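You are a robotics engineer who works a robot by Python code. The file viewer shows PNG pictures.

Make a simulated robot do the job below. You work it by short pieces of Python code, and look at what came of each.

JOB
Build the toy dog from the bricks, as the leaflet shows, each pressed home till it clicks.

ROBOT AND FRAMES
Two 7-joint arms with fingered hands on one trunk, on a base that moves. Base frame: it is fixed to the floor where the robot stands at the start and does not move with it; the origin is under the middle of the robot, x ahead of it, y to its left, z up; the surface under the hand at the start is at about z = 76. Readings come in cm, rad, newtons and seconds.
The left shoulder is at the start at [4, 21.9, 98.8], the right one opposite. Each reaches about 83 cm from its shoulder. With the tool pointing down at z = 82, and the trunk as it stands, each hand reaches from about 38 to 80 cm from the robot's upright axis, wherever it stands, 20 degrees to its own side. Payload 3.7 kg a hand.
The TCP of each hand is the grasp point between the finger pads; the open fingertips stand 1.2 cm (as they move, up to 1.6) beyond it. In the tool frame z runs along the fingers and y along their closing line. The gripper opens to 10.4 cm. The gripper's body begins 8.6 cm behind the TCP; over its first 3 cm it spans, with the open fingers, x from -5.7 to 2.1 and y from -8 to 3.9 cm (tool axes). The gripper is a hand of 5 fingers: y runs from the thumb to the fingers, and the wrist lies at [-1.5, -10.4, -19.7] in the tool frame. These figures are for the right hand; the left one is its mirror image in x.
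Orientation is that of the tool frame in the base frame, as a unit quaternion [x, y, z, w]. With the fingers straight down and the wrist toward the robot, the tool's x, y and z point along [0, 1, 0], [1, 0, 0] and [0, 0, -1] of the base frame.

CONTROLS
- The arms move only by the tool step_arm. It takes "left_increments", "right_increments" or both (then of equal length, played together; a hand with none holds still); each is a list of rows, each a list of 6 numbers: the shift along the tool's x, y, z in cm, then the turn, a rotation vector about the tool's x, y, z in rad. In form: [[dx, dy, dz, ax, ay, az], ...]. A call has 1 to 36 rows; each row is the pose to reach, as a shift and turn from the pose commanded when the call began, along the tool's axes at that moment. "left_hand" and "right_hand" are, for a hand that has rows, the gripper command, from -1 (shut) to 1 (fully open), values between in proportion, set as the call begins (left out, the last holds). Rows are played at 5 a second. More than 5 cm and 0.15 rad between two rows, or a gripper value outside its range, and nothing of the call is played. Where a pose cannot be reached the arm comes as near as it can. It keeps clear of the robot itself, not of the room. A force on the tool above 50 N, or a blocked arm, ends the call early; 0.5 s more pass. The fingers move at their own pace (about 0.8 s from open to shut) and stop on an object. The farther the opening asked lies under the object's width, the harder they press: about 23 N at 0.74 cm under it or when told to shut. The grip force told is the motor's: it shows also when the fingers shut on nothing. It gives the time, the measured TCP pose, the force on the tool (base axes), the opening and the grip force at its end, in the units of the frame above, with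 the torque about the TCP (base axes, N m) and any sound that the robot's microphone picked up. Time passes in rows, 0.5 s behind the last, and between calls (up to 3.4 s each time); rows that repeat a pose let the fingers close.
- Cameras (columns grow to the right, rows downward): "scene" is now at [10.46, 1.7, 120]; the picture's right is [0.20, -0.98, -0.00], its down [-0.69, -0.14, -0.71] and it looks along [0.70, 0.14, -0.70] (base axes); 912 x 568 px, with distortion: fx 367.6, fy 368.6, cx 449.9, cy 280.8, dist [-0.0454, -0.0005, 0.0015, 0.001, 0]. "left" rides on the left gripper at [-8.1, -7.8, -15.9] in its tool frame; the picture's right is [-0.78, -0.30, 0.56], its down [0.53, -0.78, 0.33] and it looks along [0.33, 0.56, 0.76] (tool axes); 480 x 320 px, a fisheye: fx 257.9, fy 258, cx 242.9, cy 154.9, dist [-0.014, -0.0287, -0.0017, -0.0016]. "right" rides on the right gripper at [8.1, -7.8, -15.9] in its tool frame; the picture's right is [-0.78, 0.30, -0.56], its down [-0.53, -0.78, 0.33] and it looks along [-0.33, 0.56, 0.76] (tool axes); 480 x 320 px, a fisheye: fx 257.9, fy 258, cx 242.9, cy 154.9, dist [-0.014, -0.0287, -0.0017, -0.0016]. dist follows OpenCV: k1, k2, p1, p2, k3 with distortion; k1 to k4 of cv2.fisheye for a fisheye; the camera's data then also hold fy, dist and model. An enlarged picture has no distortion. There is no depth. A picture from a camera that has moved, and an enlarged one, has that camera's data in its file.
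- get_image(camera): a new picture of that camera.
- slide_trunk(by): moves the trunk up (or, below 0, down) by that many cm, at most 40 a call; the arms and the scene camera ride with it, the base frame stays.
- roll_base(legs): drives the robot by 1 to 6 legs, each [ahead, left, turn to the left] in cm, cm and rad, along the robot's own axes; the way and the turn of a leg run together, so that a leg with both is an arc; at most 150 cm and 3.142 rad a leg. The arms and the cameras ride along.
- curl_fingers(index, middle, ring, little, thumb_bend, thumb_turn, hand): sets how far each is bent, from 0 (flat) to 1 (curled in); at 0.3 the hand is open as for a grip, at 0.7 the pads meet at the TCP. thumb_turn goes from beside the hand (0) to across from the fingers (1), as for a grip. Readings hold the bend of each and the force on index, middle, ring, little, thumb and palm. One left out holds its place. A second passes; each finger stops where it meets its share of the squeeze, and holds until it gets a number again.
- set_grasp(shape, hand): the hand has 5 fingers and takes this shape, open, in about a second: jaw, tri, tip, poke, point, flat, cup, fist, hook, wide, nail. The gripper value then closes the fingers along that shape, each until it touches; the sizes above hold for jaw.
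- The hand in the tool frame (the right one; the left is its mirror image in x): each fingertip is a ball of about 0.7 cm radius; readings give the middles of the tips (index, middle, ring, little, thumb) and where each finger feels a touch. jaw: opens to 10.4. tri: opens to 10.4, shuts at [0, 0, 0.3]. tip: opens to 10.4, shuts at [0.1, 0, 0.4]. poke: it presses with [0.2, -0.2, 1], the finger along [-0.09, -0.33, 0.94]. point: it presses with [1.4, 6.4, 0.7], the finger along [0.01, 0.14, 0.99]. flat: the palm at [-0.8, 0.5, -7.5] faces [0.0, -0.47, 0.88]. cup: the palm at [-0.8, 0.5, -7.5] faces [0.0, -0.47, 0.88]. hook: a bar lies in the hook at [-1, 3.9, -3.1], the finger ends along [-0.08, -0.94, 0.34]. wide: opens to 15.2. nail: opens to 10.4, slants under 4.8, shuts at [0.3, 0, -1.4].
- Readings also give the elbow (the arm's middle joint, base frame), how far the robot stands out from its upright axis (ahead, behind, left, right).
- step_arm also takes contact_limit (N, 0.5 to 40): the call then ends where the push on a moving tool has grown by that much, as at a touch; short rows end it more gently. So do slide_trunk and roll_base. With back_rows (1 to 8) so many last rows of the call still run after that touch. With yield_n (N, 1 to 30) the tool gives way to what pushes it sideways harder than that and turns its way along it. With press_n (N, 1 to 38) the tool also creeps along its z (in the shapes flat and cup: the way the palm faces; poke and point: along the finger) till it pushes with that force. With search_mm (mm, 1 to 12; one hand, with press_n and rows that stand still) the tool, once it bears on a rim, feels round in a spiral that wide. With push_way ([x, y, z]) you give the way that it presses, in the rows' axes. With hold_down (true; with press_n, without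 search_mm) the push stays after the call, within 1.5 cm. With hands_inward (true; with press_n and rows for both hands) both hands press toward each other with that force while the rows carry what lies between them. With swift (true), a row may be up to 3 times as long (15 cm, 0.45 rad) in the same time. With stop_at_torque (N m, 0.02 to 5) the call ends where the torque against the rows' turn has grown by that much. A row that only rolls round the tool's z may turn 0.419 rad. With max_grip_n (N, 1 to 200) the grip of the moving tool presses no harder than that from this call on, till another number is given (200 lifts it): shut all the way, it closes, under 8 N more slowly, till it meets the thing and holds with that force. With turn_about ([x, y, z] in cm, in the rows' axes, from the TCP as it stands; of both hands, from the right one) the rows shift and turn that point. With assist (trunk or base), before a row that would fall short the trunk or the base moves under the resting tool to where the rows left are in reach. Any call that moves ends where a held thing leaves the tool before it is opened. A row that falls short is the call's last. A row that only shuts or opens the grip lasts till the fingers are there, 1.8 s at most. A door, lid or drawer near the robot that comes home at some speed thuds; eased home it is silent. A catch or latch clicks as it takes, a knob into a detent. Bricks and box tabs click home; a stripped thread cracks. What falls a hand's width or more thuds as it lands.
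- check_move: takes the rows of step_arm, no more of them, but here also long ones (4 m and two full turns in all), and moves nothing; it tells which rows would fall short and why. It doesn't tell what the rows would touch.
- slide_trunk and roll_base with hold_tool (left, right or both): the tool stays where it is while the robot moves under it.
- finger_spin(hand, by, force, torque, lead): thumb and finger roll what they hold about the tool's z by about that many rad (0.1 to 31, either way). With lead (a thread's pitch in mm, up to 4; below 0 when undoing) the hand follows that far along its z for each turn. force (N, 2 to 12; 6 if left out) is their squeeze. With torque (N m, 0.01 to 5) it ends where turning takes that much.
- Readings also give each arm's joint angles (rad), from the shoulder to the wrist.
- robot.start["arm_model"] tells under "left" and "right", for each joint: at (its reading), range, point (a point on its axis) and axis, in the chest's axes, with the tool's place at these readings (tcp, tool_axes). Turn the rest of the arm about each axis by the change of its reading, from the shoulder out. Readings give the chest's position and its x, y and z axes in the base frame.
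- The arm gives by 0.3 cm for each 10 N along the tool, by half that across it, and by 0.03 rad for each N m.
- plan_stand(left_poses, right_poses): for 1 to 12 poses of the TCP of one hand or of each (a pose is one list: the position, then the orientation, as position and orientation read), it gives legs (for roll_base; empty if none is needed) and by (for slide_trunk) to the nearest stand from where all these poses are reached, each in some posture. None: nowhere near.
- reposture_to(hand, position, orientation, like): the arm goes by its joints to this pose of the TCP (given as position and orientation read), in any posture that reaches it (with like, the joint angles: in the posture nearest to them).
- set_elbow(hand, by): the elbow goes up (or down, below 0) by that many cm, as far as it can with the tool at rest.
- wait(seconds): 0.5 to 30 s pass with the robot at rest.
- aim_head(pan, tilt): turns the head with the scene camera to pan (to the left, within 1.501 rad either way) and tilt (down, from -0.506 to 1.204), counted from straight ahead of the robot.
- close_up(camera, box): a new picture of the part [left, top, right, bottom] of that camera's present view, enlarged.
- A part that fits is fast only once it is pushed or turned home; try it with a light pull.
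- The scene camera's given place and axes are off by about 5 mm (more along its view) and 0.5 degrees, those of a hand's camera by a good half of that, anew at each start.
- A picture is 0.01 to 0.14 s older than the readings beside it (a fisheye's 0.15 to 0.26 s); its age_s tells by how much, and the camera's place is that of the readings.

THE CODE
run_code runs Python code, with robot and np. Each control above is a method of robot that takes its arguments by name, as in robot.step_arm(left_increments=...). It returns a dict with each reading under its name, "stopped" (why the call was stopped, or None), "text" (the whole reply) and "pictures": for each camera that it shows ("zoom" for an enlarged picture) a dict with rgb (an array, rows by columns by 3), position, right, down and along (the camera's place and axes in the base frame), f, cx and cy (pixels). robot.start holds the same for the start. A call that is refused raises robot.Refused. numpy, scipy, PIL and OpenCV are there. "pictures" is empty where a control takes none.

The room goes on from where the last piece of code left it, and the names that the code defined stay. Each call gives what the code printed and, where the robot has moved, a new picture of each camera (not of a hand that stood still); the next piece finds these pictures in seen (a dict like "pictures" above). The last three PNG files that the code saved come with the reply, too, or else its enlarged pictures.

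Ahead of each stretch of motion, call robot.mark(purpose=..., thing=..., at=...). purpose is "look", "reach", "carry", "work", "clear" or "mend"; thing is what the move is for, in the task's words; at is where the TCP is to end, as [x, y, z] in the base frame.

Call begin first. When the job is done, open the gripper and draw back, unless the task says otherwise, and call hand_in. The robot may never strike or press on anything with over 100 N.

Request:
begin()

```text
The code runs in /workdir/runs/start0.
time: 0.0
left_position: [39.52, 15.91, 106.86]
left_orientation: [0.707, 0.707, 0.0, -0.001]
left_wrist_force: [-0.2, -0.2, -1.2]
left_torque: [0.03, 0.02, -0.03]
left_gripper_width: 10.36
left_gripper_force: 0.1
left_shape: jaw
left_bend: [0.3, 0.3, 0.3, 0.3, 0.3, 0.97]
left_finger forces: [0.0, 0.1, 0.0, 0.1, 0.0, 0.0]
left_fingertips: [[-0.57, 5.84, 0.29], [1.13, 5.97, 0.4], [2.84, 6.02, 0.04], [4.33, 5.71, -1.88], [-0.01, -5.93, 0.16]]
left_joint angles: [1.969, 0.705, -1.005, 1.948, 1.536, -2.011, 1.18]
left_elbow: [26.71, 40.98, 109.38]
right_position: [53.7, -15.28, 99.67]
right_orientation: [0.707, 0.707, 0.0, -0.001]
right_wrist_force: [0.4, -0.1, 0.4]
right_torque: [-0.01, -0.02, 0.02]
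right_gripper_width: 10.38
right_gripper_force: 0.0
right_shape: jaw
right_bend: [0.3, 0.3, 0.3, 0.3, 0.3, 0.97]
right_finger forces: [0.1, 0.1, 0.1, 0.0, 0.1, 0.1]
right_fingertips: [[0.64, 5.77, 0.27], [-1.16, 5.89, 0.44], [-2.78, 5.89, 0.0], [-4.42, 5.73, -1.89], [-0.05, -5.88, 0.19]]
right_joint angles: [1.702, 0.585, -1.056, 1.637, -1.99, 1.791, -2.248]
right_elbow: [31.04, -37.94, 103.33]
trunk travel left (down, up): [-22.5, 24.6]
robot x, y, heading: [0.17, -0.05, 0.002]
stands out: [61.4, 42.8, 48.7, 45.7]
chest position: [0.03, -0.02, 98.7]
chest axes: [[1.0, 0.0, -0.0016], [0.0, 1.0, -0.0001], [0.0016, 0.0001, 1.0]]
head pan, tilt: [0.201, 0.773]
at 0 s; pictures: scene, right, left
```

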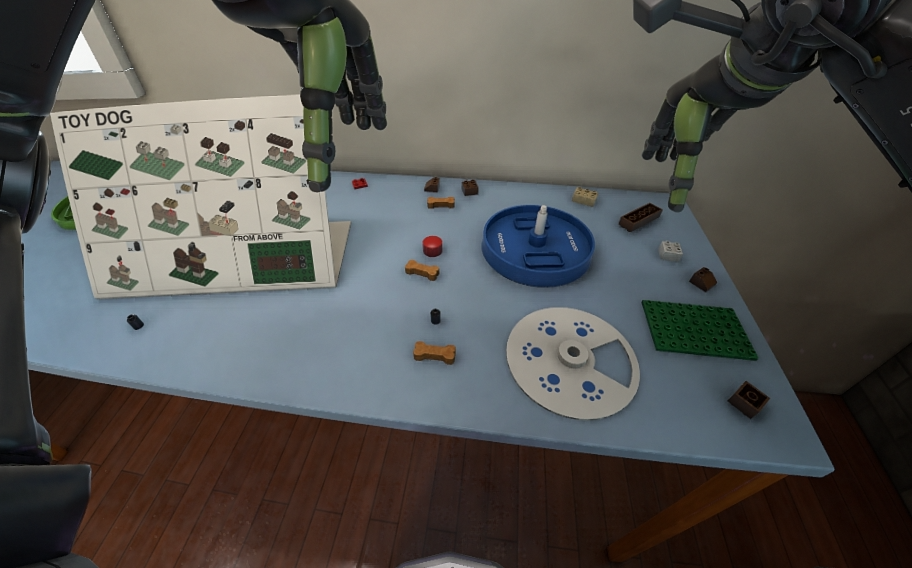

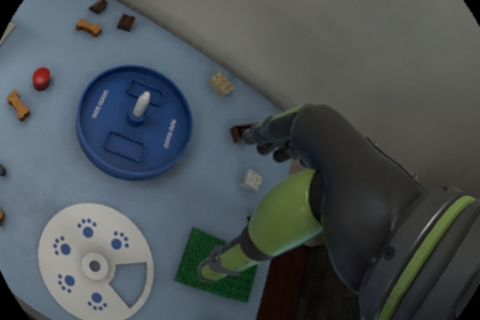

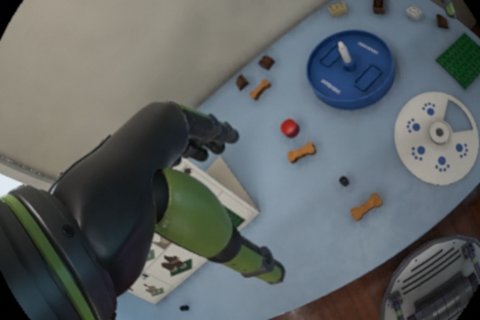

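```python
from PIL import Image
import json
print(robot.start.keys())
print({k:(v if k!='rgb' else v.shape) for k,v in robot.start['pictures']['scene'].items()})
r=robot.close_up(camera='scene',box=[45,90,345,300])
z=r['pictures']['zoom']; print({k:(v if k!='rgb' else v.shape) for k,v in z.items()})
print(r['text'])
Image.fromarray(z['rgb']).save('leaf.png')
```

```text
dict_keys(['stopped', 'text', 'time', 'left_position', 'left_orientation', 'left_wrist_force', 'left_torque', 'left_gripper_width', 'left_gripper_force', 'left_shape', 'left_bend', 'left_finger forces', 'left_fingertips', 'left_joint angles', 'left_elbow', 'right_position', 'right_orientation', 'right_wrist_force', 'right_torque', 'right_gripper_width', 'right_gripper_force', 'right_shape', 'right_bend', 'right_finger forces', 'right_fingertips', 'right_joint angles', 'right_elbow', 'trunk travel left (down, up)', 'robot x, y, heading', 'stands out', 'chest position', 'chest axes', 'head pan, tilt', 'pictures', 'arm_model'])
{'position': array([ 10.46,   1.7 , 120.  ]), 'right': array([ 1.987e-01, -9.801e-01, -2.000e-04]), 'down': array([-0.6854, -0.1389, -0.7148]), 'along': array([ 0.7005,  0.1422, -0.6994]), 'f': 367.6, 'cx': 449.9, 'cy': 280.8, 'fy': 368.6, 'dist': array([-0.0454, -0.0005,  0.0015,  0.001 ,  0.    ]), 'model': 'radial', 'age_s': 0.046, 'rgb': (568, 912, 3)}
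{'position': array([ 10.46,   1.7 , 120.  ]), 'right': array([ 1.987e-01, -9.801e-01, -2.000e-04]), 'down': array([-0.6854, -0.1389, -0.7148]), 'along': array([ 0.7005,  0.1422, -0.6994]), 'f': 917.1, 'cx': 1141.3, 'cy': 522.3, 'age_s': 0.046, 'rgb': (572, 912, 3)}
2.49 times; it has an f, cx and cy of its own
at 0 s; pictures: leaf.png
```

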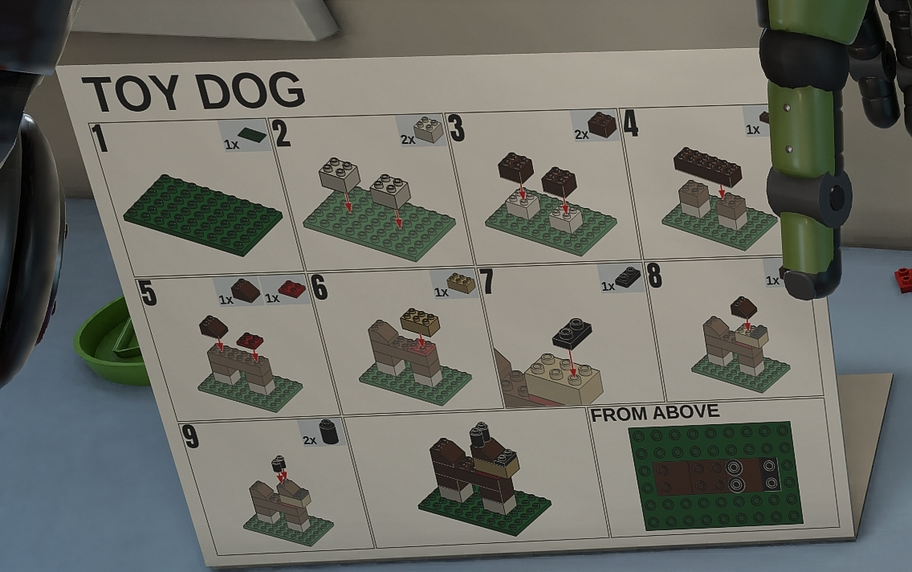

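```python
def zoom(box,name=None,cam='scene'):
    r=robot.close_up(camera=cam,box=[int(round(b)) for b in box])
    z=r['pictures']['zoom']
    if name: Image.fromarray(z['rgb']).save(name)
    return z
zoom([55,120,195,195],'a.png')
zoom([175,112,315,190],'b.png')
zoom([65,175,205,245],'c.png')
```

```text
at 0 s; pictures: a.png, b.png, c.png
```

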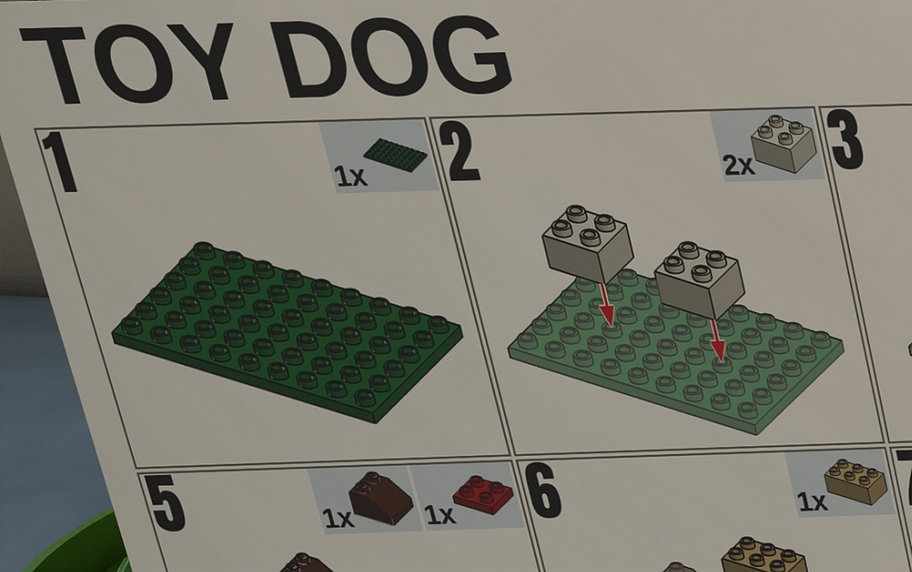

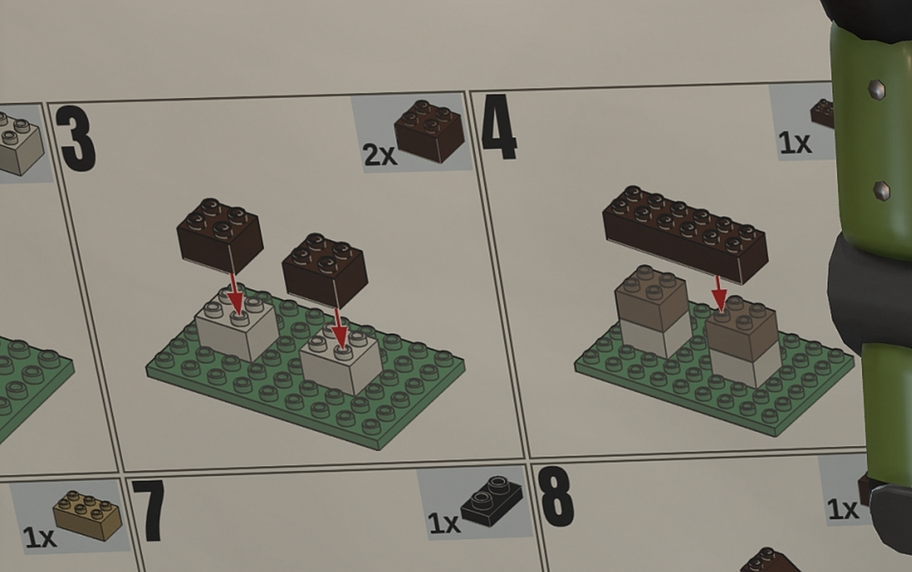

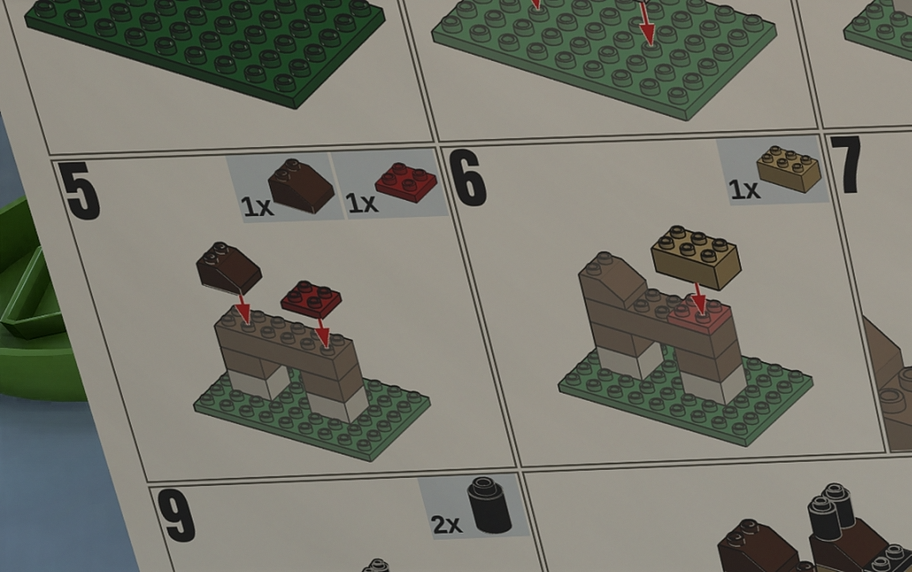

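```python
zoom([185,172,325,245],'a.png')
zoom([80,232,230,300],'b.png')
zoom([200,225,340,295],'c.png')
```

```text
at 0 s; pictures: a.png, b.png, c.png
```

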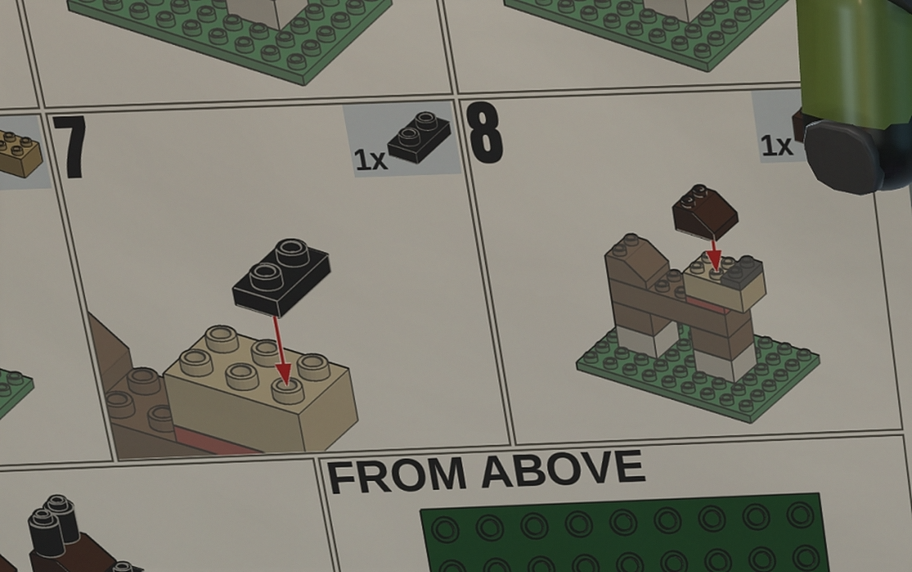

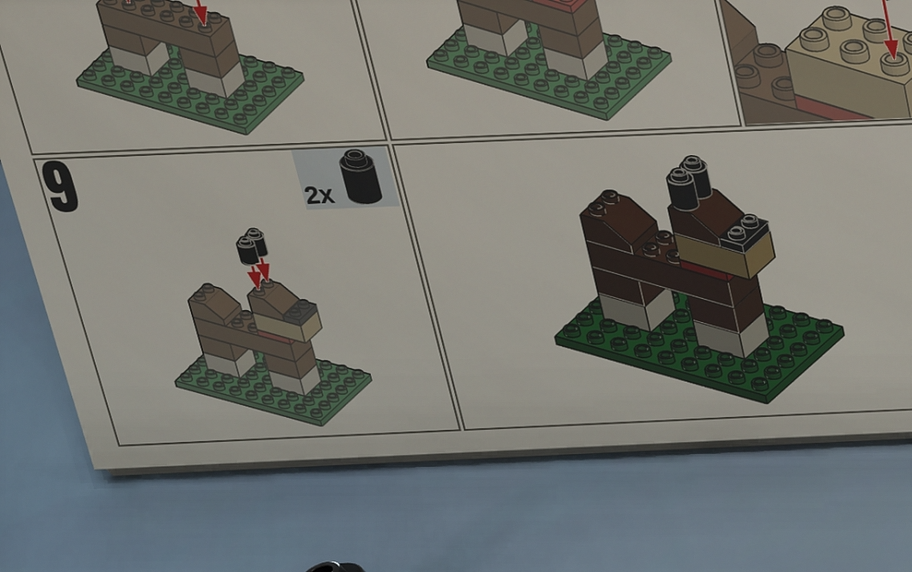

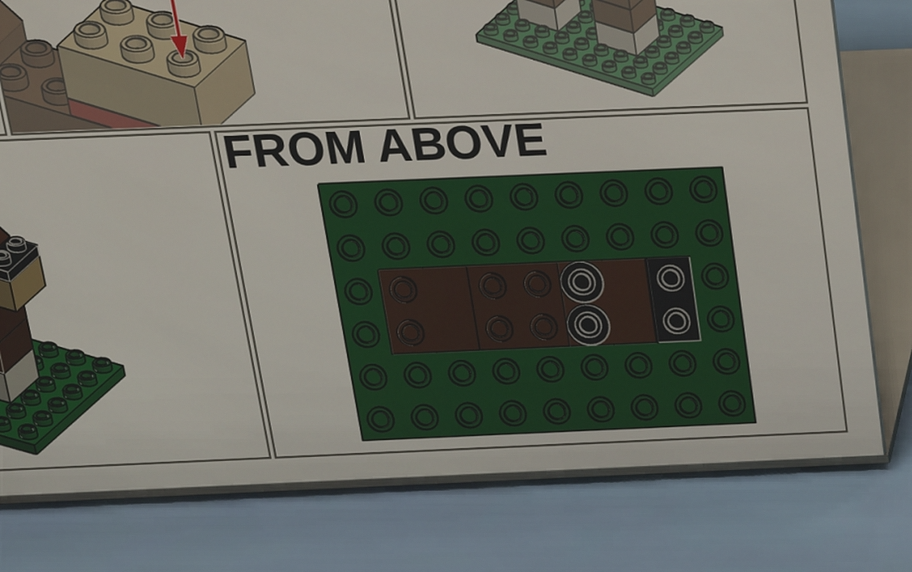

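```python
zoom([340,160,500,260],'a.png')
zoom([560,170,740,300],'b.png')
zoom([620,280,800,430],'c.png')
```

```text
at 0 s; pictures: a.png, b.png, c.png
```

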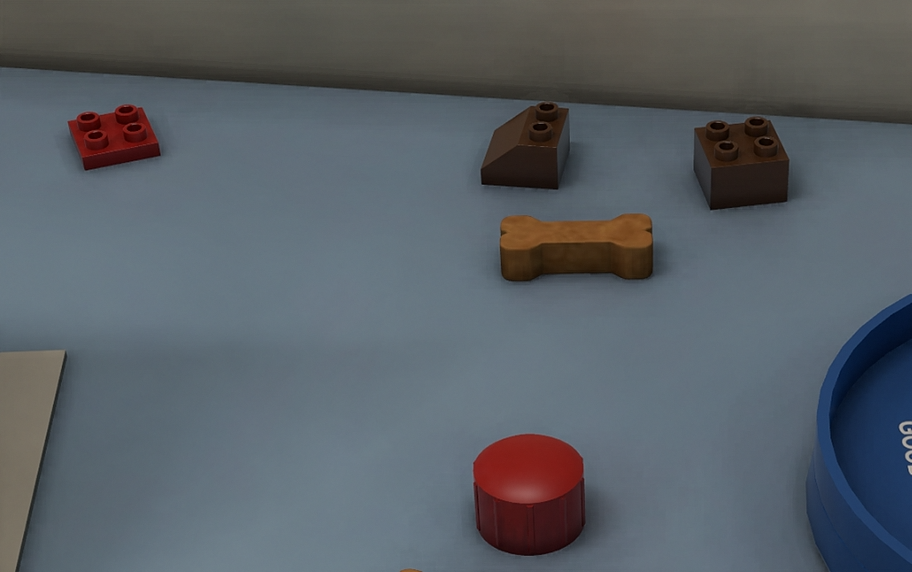

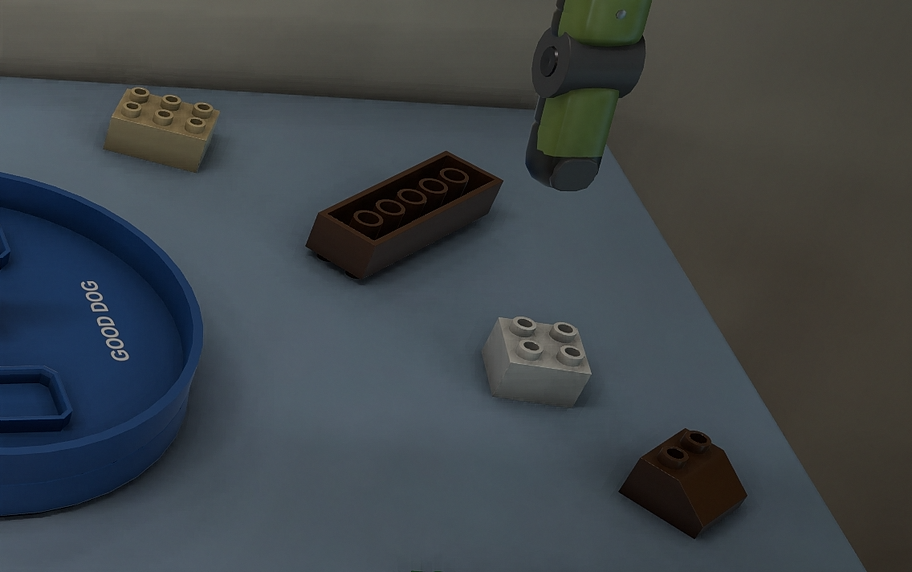

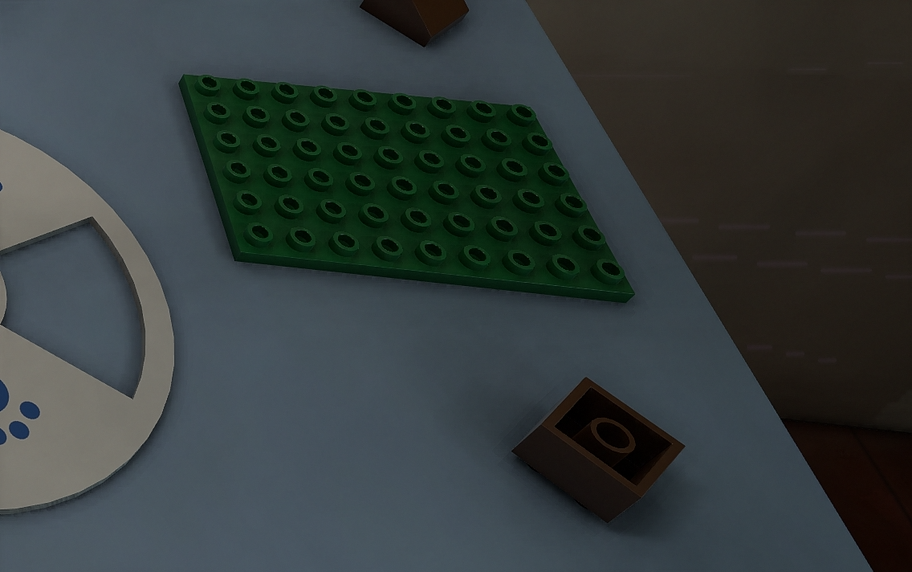

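```python
zoom([380,260,500,380],'a.png')
zoom([20,270,180,370],'b.png')
zoom([470,180,660,430],'c.png')
```

```text
at 0 s; pictures: a.png, b.png, c.png
```

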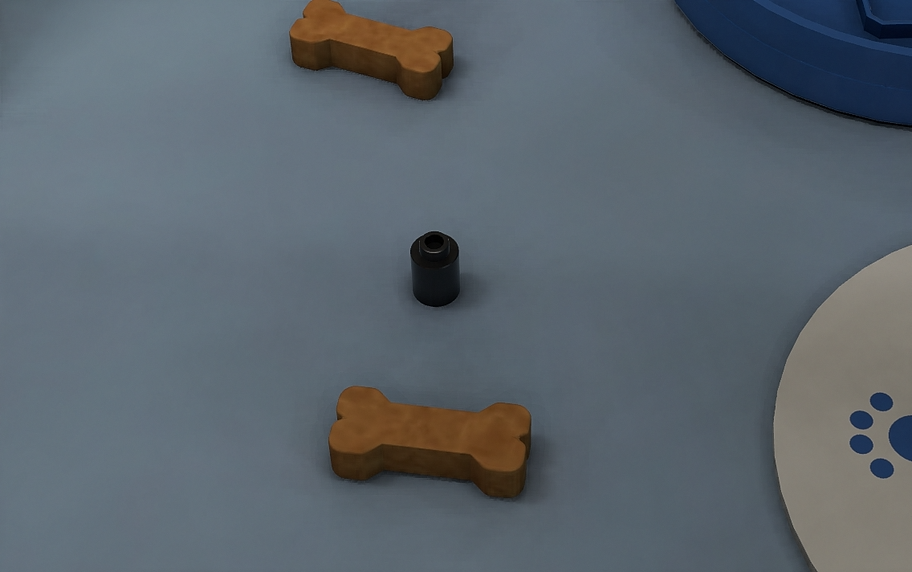

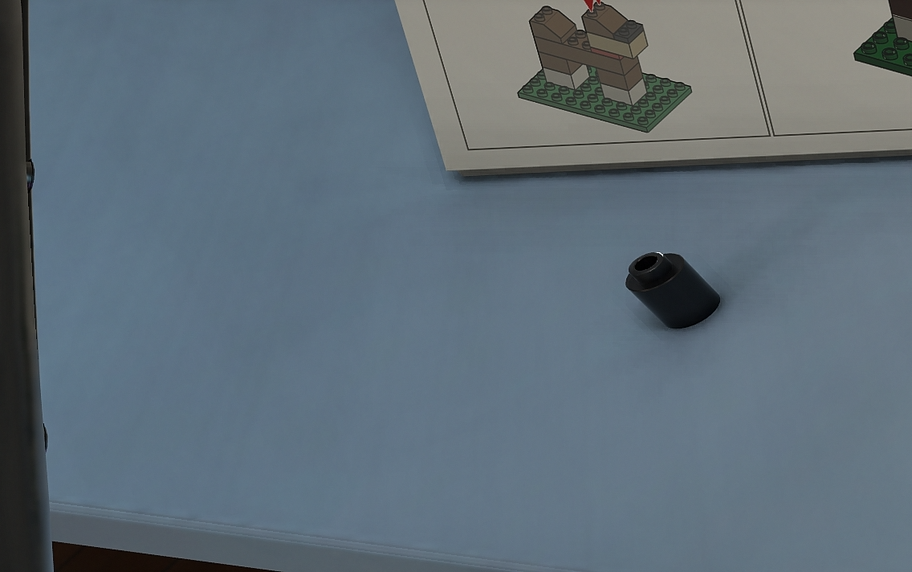

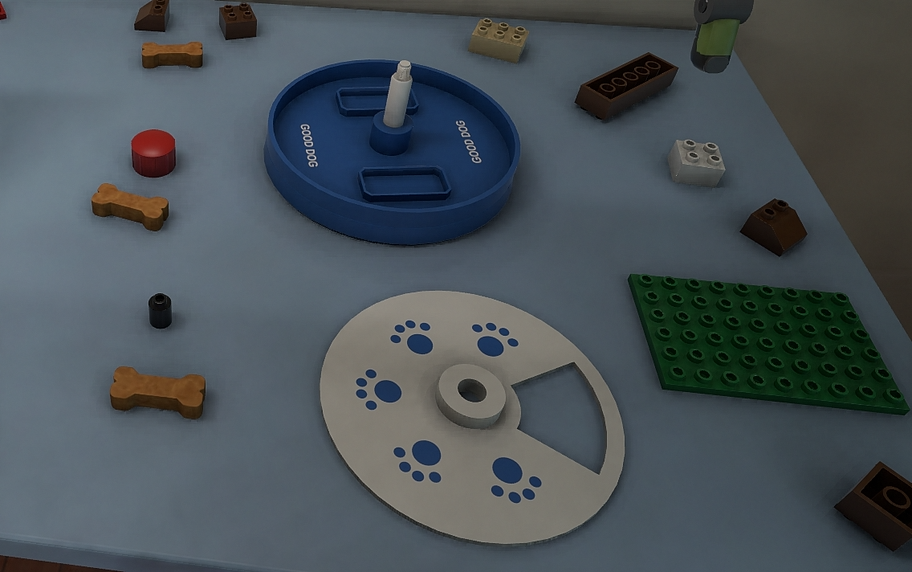

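```python
zoom([100,100,340,320],'a.png',cam='left')
zoom([0,0,300,200],'b.png',cam='right')
zoom([0,160,120,260],'c.png')
print(robot.start['arm_model'])
```

```text
{'left': {'at': [1.96891, 0.70564, -1.00566, 1.94761, 1.53606, -2.01097, 1.17984], 'range': [[-1.15192, 2.96706], [-0.40143, 2.56563], [-2.56563, 2.56563], [0.03491, 2.51327], [-2.86234, 2.86234], [-2.00713, 2.00713], [-3.00197, 3.00197]], 'point': [[3.84, 15.05, 0.07], [3.84, 21.9, 0.07], [10.52, 28.07, 2.89], [26.68, 41.18, 10.88], [28.36, 34.08, 17.08], [28.7, 17.43, 27.99], [32.02, 17.42, 23.6]], 'axis': [[0.0, -1.0, -0.0001], [-0.3892, -0.0001, 0.9212], [-0.7012, -0.6485, -0.2963], [0.6486, -0.4076, -0.6428], [-0.0172, 0.8365, -0.5478], [-0.7379, -0.3803, -0.5575], [-0.603, 0.0007, 0.7977]], 'slides': [False, False, False, False, False, False, False], 'tcp': [39.18, 15.91, 8.28], 'tool_axes': [[0.0011, 1.0, 0.0], [1.0, -0.0011, 0.0015], [0.0015, 0.0, -1.0]]}, 'right': {'at': [1.70117, 0.58521, -1.0561, 1.63747, -1.99037, 1.79053, -2.24764], 'range': [[-1.15192, 2.96706], [-0.40143, 2.56563], [-2.56563, 2.56563], [0.03491, 2.51327], [-2.86234, 2.86234], [-2.00713, 2.00713], [-3.00197, 3.00197]], 'point': [[3.84, -15.08, 0.06], [3.84, -21.93, 0.06], [11.71, -27.18, 1.11], [30.88, -38.0, 4.64], [35.92, -31.88, 10.02], [43.0, -16.73, 20.83], [46.32, -16.73, 16.45]], 'axis': [[0.0, -1.0, -0.0001], [0.1316, 0.0001, -0.9913], [0.8263, -0.5524, 0.1097], [-0.3841, -0.4105, 0.827], [0.3559, 0.7607, 0.5429], [-0.6216, 0.6264, -0.4703], [0.6035, 0.0002, -0.7974]], 'slides': [False, False, False, False, False, False, False], 'tcp': [53.49, -15.23, 1.13], 'tool_axes': [[0.0, 1.0, 0.0002], [1.0, 0.0, 0.0021], [0.0021, 0.0002, -1.0]]}}
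at 0 s; pictures: a.png, b.png, c.png
```

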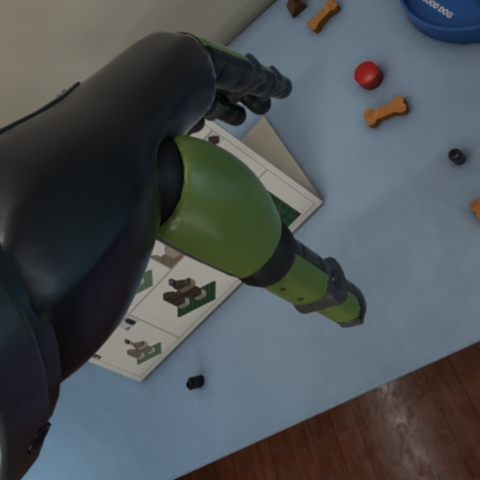

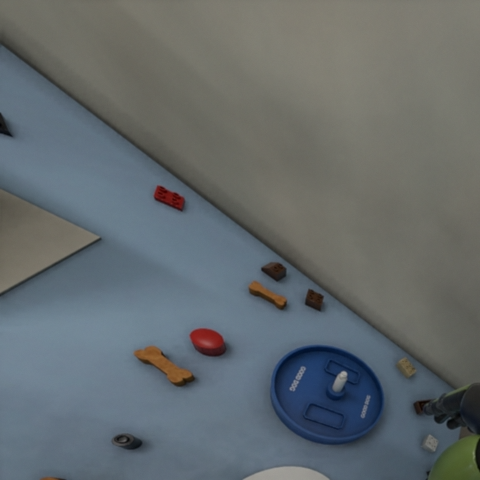

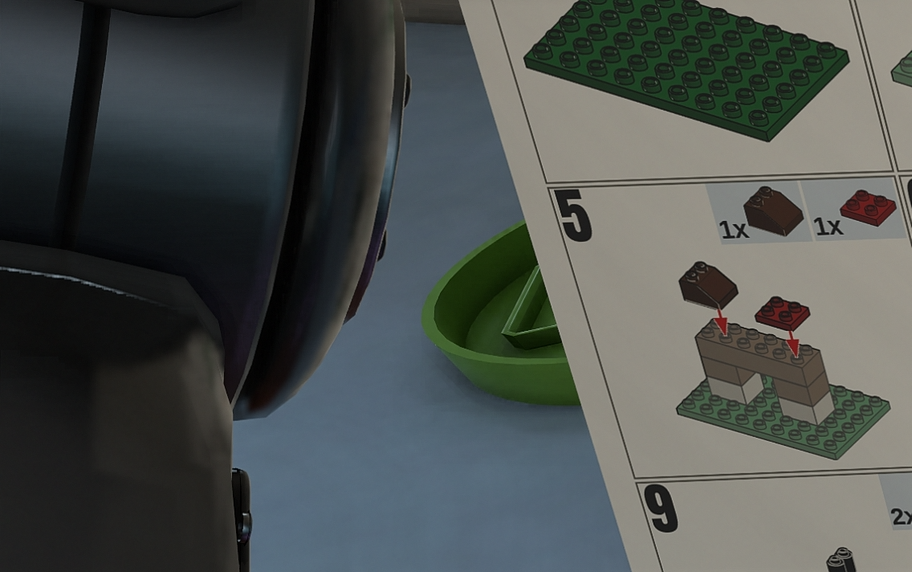

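```python
z=zoom([0,0,120,120],'a.png',cam='right')
print({k:(v if k!='rgb' else v.shape) for k,v in z.items()})
r=robot.get_image(camera='right'); p=r['pictures']['right']
Image.fromarray(p['rgb']).resize((1440,960),Image.LANCZOS).save('b.png')
print({k:(v if k!='rgb' else v.shape) for k,v in p.items()})
r=robot.get_image(camera='left'); p=r['pictures']['left']
Image.fromarray(p['rgb']).resize((1440,960),Image.LANCZOS).save('c.png')
```

```text
{'position': array([ 46.15,  -7.11, 115.59]), 'right': array([ 0.2969, -0.7752,  0.5577]), 'down': array([-0.7766, -0.5358, -0.3314]), 'along': array([ 0.5557, -0.3347, -0.761 ]), 'f': 240.5, 'cx': 515.6, 'cy': 515.6, 'age_s': 0.192, 'rgb': (480, 480, 3)}
{'position': array([ 46.15,  -7.11, 115.59]), 'right': array([ 0.2969, -0.7752,  0.5577]), 'down': array([-0.7766, -0.5358, -0.3314]), 'along': array([ 0.5557, -0.3347, -0.761 ]), 'f': 257.9, 'cx': 242.9, 'cy': 154.9, 'fy': 258.0, 'dist': array([-0.014 , -0.0287, -0.0017, -0.0016]), 'model': 'fisheye', 'age_s': 0.192, 'rgb': (320, 480, 3)}
at 0 s; pictures: a.png, b.png, c.png
```

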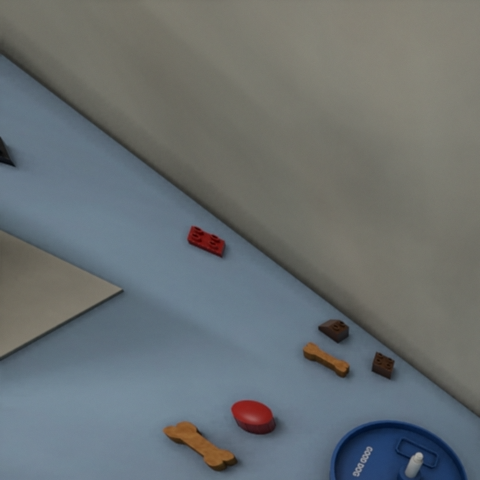

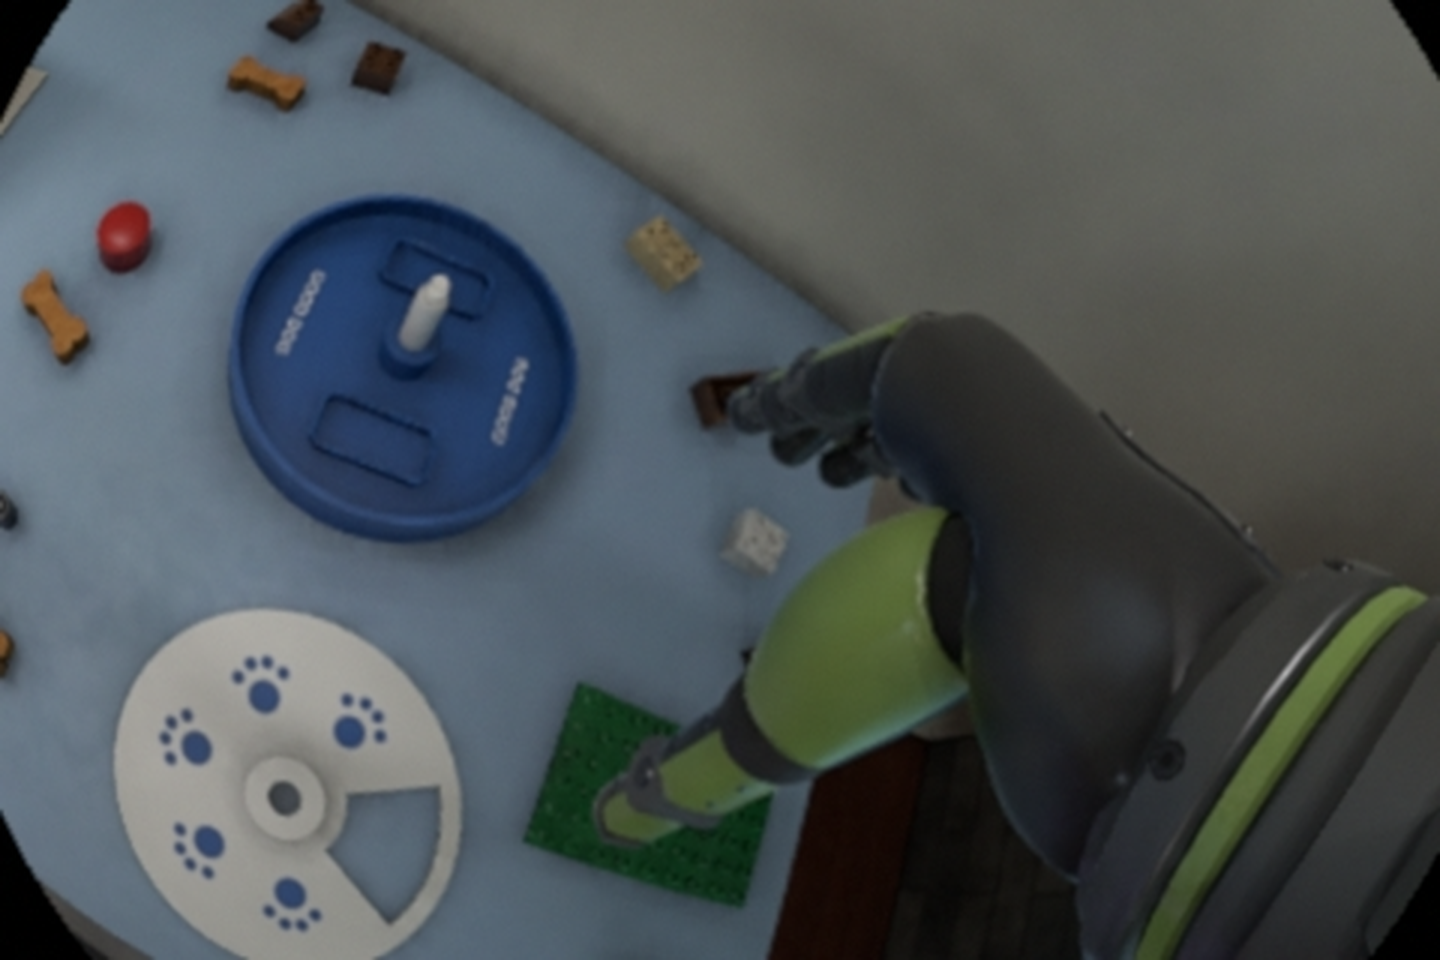

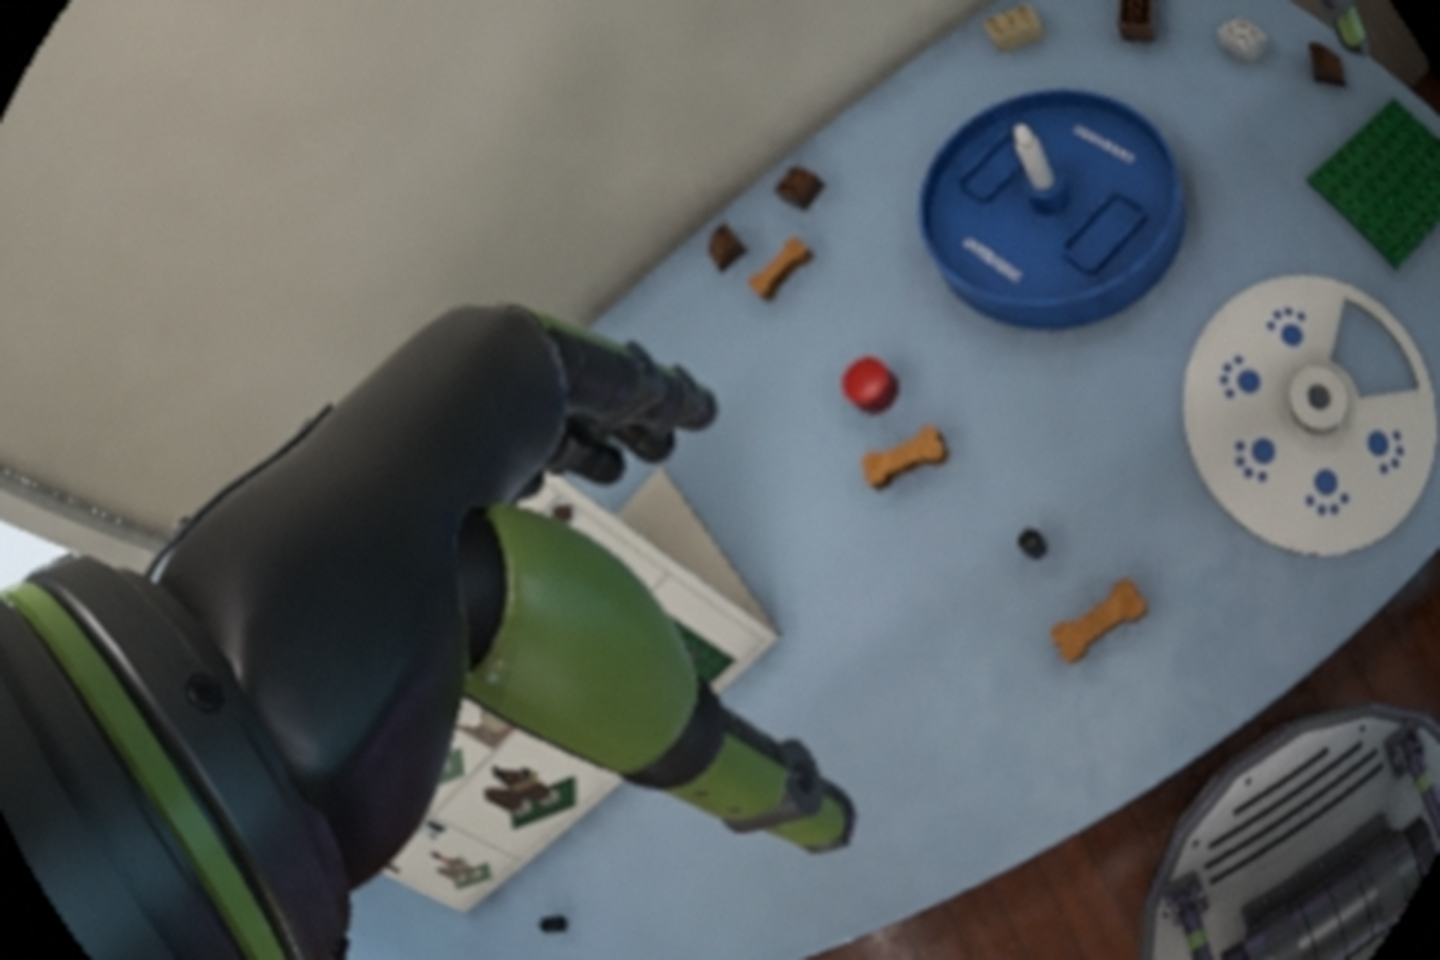

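```python
import cv2
from scipy.spatial.transform import Rotation as Rot
np.set_printoptions(precision=2,suppress=True,linewidth=160)
def ray(p,u,v):
    f=p['f']; fy=p.get('fy',f)
    m=p.get('model')
    if m is None:
        x=(u-p['cx'])/f; y=(v-p['cy'])/fy
    else:
        K=np.array([[f,0,p['cx']],[0,fy,p['cy']],[0,0,1.]])
        pt=np.array([[[u,v]]],float)
        if m=='fisheye':
            x,y=cv2.fisheye.undistortPoints(pt,K,np.array(p['dist'],float))[0,0]
        else:
            x,y=cv2.undistortPoints(pt,K,np.array(p['dist'],float))[0,0]
    d=x*np.array(p['right'])+y*np.array(p['down'])+np.array(p['along'])
    return np.array(p['position'],float),d/np.linalg.norm(d)
def hit(p,u,v,z):
    o,d=ray(p,u,v); t=(z-o[2])/d[2]; return o+t*d
def proj(p,P):
    P=np.atleast_2d(np.array(P,float))
    Q=(P-np.array(p['position']))@np.array([p['right'],p['down'],p['along']]).T
    f=p['f']; fy=p.get('fy',f); m=p.get('model')
    K=np.array([[f,0,p['cx']],[0,fy,p['cy']],[0,0,1.]])
    if m is None:
        return np.c_[Q[:,0]/Q[:,2]*f+p['cx'],Q[:,1]/Q[:,2]*fy+p['cy']]
    if m=='fisheye':
        return cv2.fisheye.projectPoints(Q.reshape(-1,1,3),np.zeros(3),np.zeros(3),K,np.array(p['dist'],float))[0].reshape(-1,2)
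    return cv2.projectPoints(Q.reshape(-1,1,3),np.zeros(3),np.zeros(3),K,np.array(p['dist'],float))[0].reshape(-1,2)
def tri(obs):
    A=np.zeros((3,3));b=np.zeros(3);rs=[]
    for p,u,v in obs:
        o,d=ray(p,u,v);M=np.eye(3)-np.outer(d,d);A+=M;b+=M@o;rs.append((o,M))
    X=np.linalg.solve(A,b)
    return X,[np.linalg.norm(M@(X-o)) for o,M in rs]
S0=robot.start['pictures']['scene'];R0=robot.start['pictures']['right'];L0=robot.start['pictures']['left']
for n,(u,v) in dict(red=(360,184),slopeA=(432,187),br22=(470,190),tan=(585,198),br26=(640,218),white=(671,252),slopeB=(704,282),base=(698,330),br22u=(748,402),earA=(435,319),earB=(136,324),tabFR=(833,470),tabBR=(687,190),tabFL=(30,364),tabBL=(335,172),leafBL=(95,298),leafBR=(336,288),leafback=(351,221),blue=(538,255),disc=(573,360)).items():
    print(n,hit(S0,u,v,76.))
print('dark',hit(z,5,152,76.5))
print(tri([(S0,642,299),(R0,580/3,684/3),(L0,1310/3,181/3)]))
print(tri([(S0,656,349),(R0,526/3,841/3),(L0,1396/3,267/3)]))
print(tri([(S0,757,358),(R0,743/3,906/3)]))
print(tri([(S0,351,221),(R0,46/3,73/3),(L0,663/3,470/3)]))
```

```text
red [82.31 37.97 76.  ]
slopeA [84.2  20.92 76.  ]
br22 [84.62 12.04 76.  ]
tan [ 86.58 -13.81  76.  ]
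br26 [ 81.02 -24.83  76.  ]
white [ 70.52 -28.82  76.  ]
slopeB [ 63.09 -32.8   76.  ]
base [ 51.59 -28.77  76.  ]
br22u [ 40.1  -32.28  76.  ]
earA [45.81 11.23 76.  ]
earB [35.18 57.52 76.  ]
tabFR [ 32.5  -39.73  76.  ]
tabBR [ 95.65 -38.04  76.  ]
tabFL [25.06 68.36 76.  ]
tabBL [86.72 46.36 76.  ]
leafBL [38.42 69.65 76.  ]
leafBR [49.03 29.14 76.  ]
leafback [67.75 34.18 76.  ]
blue [64.43 -3.96 76.  ]
disc [42.38 -9.52 76.  ]
dark [75.91 50.31 76.5 ]
(array([ 56.93, -21.28,  76.2 ]), [np.float64(0.3375957356651981), np.float64(0.45220085184293507), np.float64(0.6268881862718061)])
(array([ 47.75, -22.17,  75.31]), [np.float64(0.4288042833104031), np.float64(0.4983566782330091), np.float64(0.7769008471972167)])
(array([ 48.61, -36.79,  74.95]), [np.float64(0.20721116857550934), np.float64(0.2072111685755199)])
(array([69.7 , 34.99, 75.15]), [np.float64(0.5231889913493722), np.float64(0.4286095231190738), np.float64(0.5559778031488719)])
at 0 s; pictures: none, as the robot has not moved
```

```python
for box,n,c in [([0,200,200,320],'a.png','left'),([0,0,40,60],'b.png','right'),([100,260,220,320],'c.png','left')]:
    try:
        zz=zoom(box,n,cam=c); print({k:(v if k!='rgb' else v.shape) for k,v in zz.items() if k in('f','cx','cy','rgb')})
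    except robot.Refused as e: print(e)
```

```text
{'f': 243.1, 'cx': 521.1, 'cy': -41.5, 'rgb': (480, 480, 3)}
{'f': 297.4, 'cx': 637.5, 'cy': 637.5, 'rgb': (480, 480, 3)}
{'f': 702.5, 'cx': 546.3, 'cy': -228.6, 'rgb': (480, 480, 3)}
at 0 s; pictures: a.png, b.png, c.png
```

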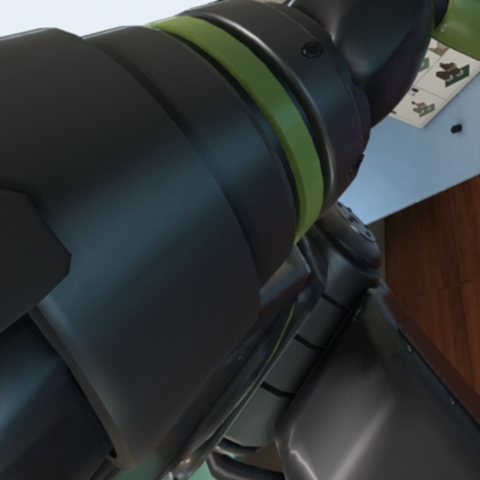

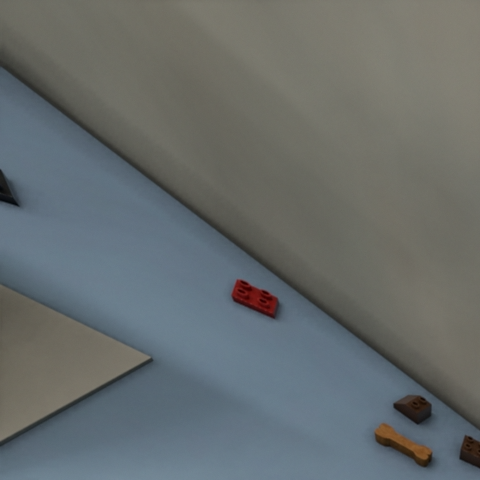

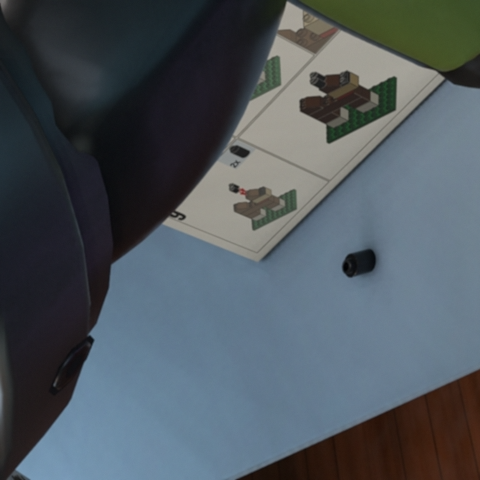

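```python
BL=hit(S0,95,298,75.6);BR=hit(S0,336,288,75.6)
o,d=ray(S0,51,113)
e=(BR-BL)/np.linalg.norm(BR-BL)
t=((BL-o)@e)/(d@e); TL=o+t*d
print(BL,BR,np.linalg.norm(BR-BL),TL,np.linalg.norm(TL-BL),TL+BR-BL)
# keep zooms of the first view for later measurements
Z0={}
for n,b in dict(base=[630,285,770,375],white=[650,235,700,270],slopeB=[680,262,730,297],br26=[612,198,668,238],tan=[562,182,612,214],br22u=[720,378,776,422],br22=[415,170,490,212],red=[340,170,380,198],earA=[415,300,455,332],earB=[115,305,155,337]).items():
    Z0[n]=zoom(b)
robot.mark(purpose='look',thing='second white brick',at=robot.start['left_position'])
r=robot.aim_head(pan=1.0,tilt=0.65)
print(r['text'])
```

```text
[38.68 70.27 75.6 ] [49.38 29.39 75.6 ] 42.256919302634365 [ 53.1   74.04 101.84] 30.175372033185965 [ 63.8   33.16 101.84]
time: 1.5
left_position: [39.54, 15.91, 106.86]
left_orientation: [0.707, 0.707, -0.001, -0.001]
left_wrist_force: [-0.1, -0.7, 0.7]
left_torque: [0.0, -0.02, -0.02]
left_gripper_width: 10.36
left_gripper_force: 0.1
left_shape: jaw
left_bend: [0.3, 0.3, 0.3, 0.3, 0.3, 0.97]
left_finger forces: [0.0, 0.1, 0.1, 0.0, 0.0, 0.0]
left_fingertips: [[-0.57, 5.84, 0.29], [1.13, 5.97, 0.4], [2.84, 6.02, 0.04], [4.33, 5.71, -1.88], [-0.01, -5.93, 0.16]]
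left_joint angles: [1.969, 0.705, -1.005, 1.946, 1.536, -2.011, 1.18]
left_elbow: [26.71, 40.98, 109.38]
right_position: [53.71, -15.28, 99.66]
right_orientation: [0.707, 0.707, 0.0, -0.001]
right_wrist_force: [-0.2, -1.2, 0.0]
right_torque: [0.03, 0.01, 0.04]
right_gripper_width: 10.38
right_gripper_force: 0.0
right_shape: jaw
right_bend: [0.3, 0.3, 0.3, 0.3, 0.3, 0.97]
right_finger forces: [0.0, 0.0, 0.0, 0.1, 0.1, 0.0]
right_fingertips: [[0.64, 5.77, 0.27], [-1.16, 5.89, 0.44], [-2.78, 5.89, 0.0], [-4.42, 5.73, -1.89], [-0.05, -5.88, 0.19]]
right_joint angles: [1.702, 0.585, -1.056, 1.635, -1.99, 1.791, -2.248]
right_elbow: [31.04, -37.94, 103.33]
trunk travel left (down, up): [-22.5, 24.6]
robot x, y, heading: [0.17, -0.05, 0.002]
stands out: [61.4, 42.8, 48.7, 45.7]
chest position: [0.02, -0.01, 98.7]
chest axes: [[1.0, 0.0, -0.0016], [0.0, 1.0, -0.0002], [0.0016, 0.0002, 1.0]]
head pan, tilt: [0.998, 0.649]
at 2 s; pictures: scene, 031_zoom.png, 032_zoom.png, 033_zoom.png
```

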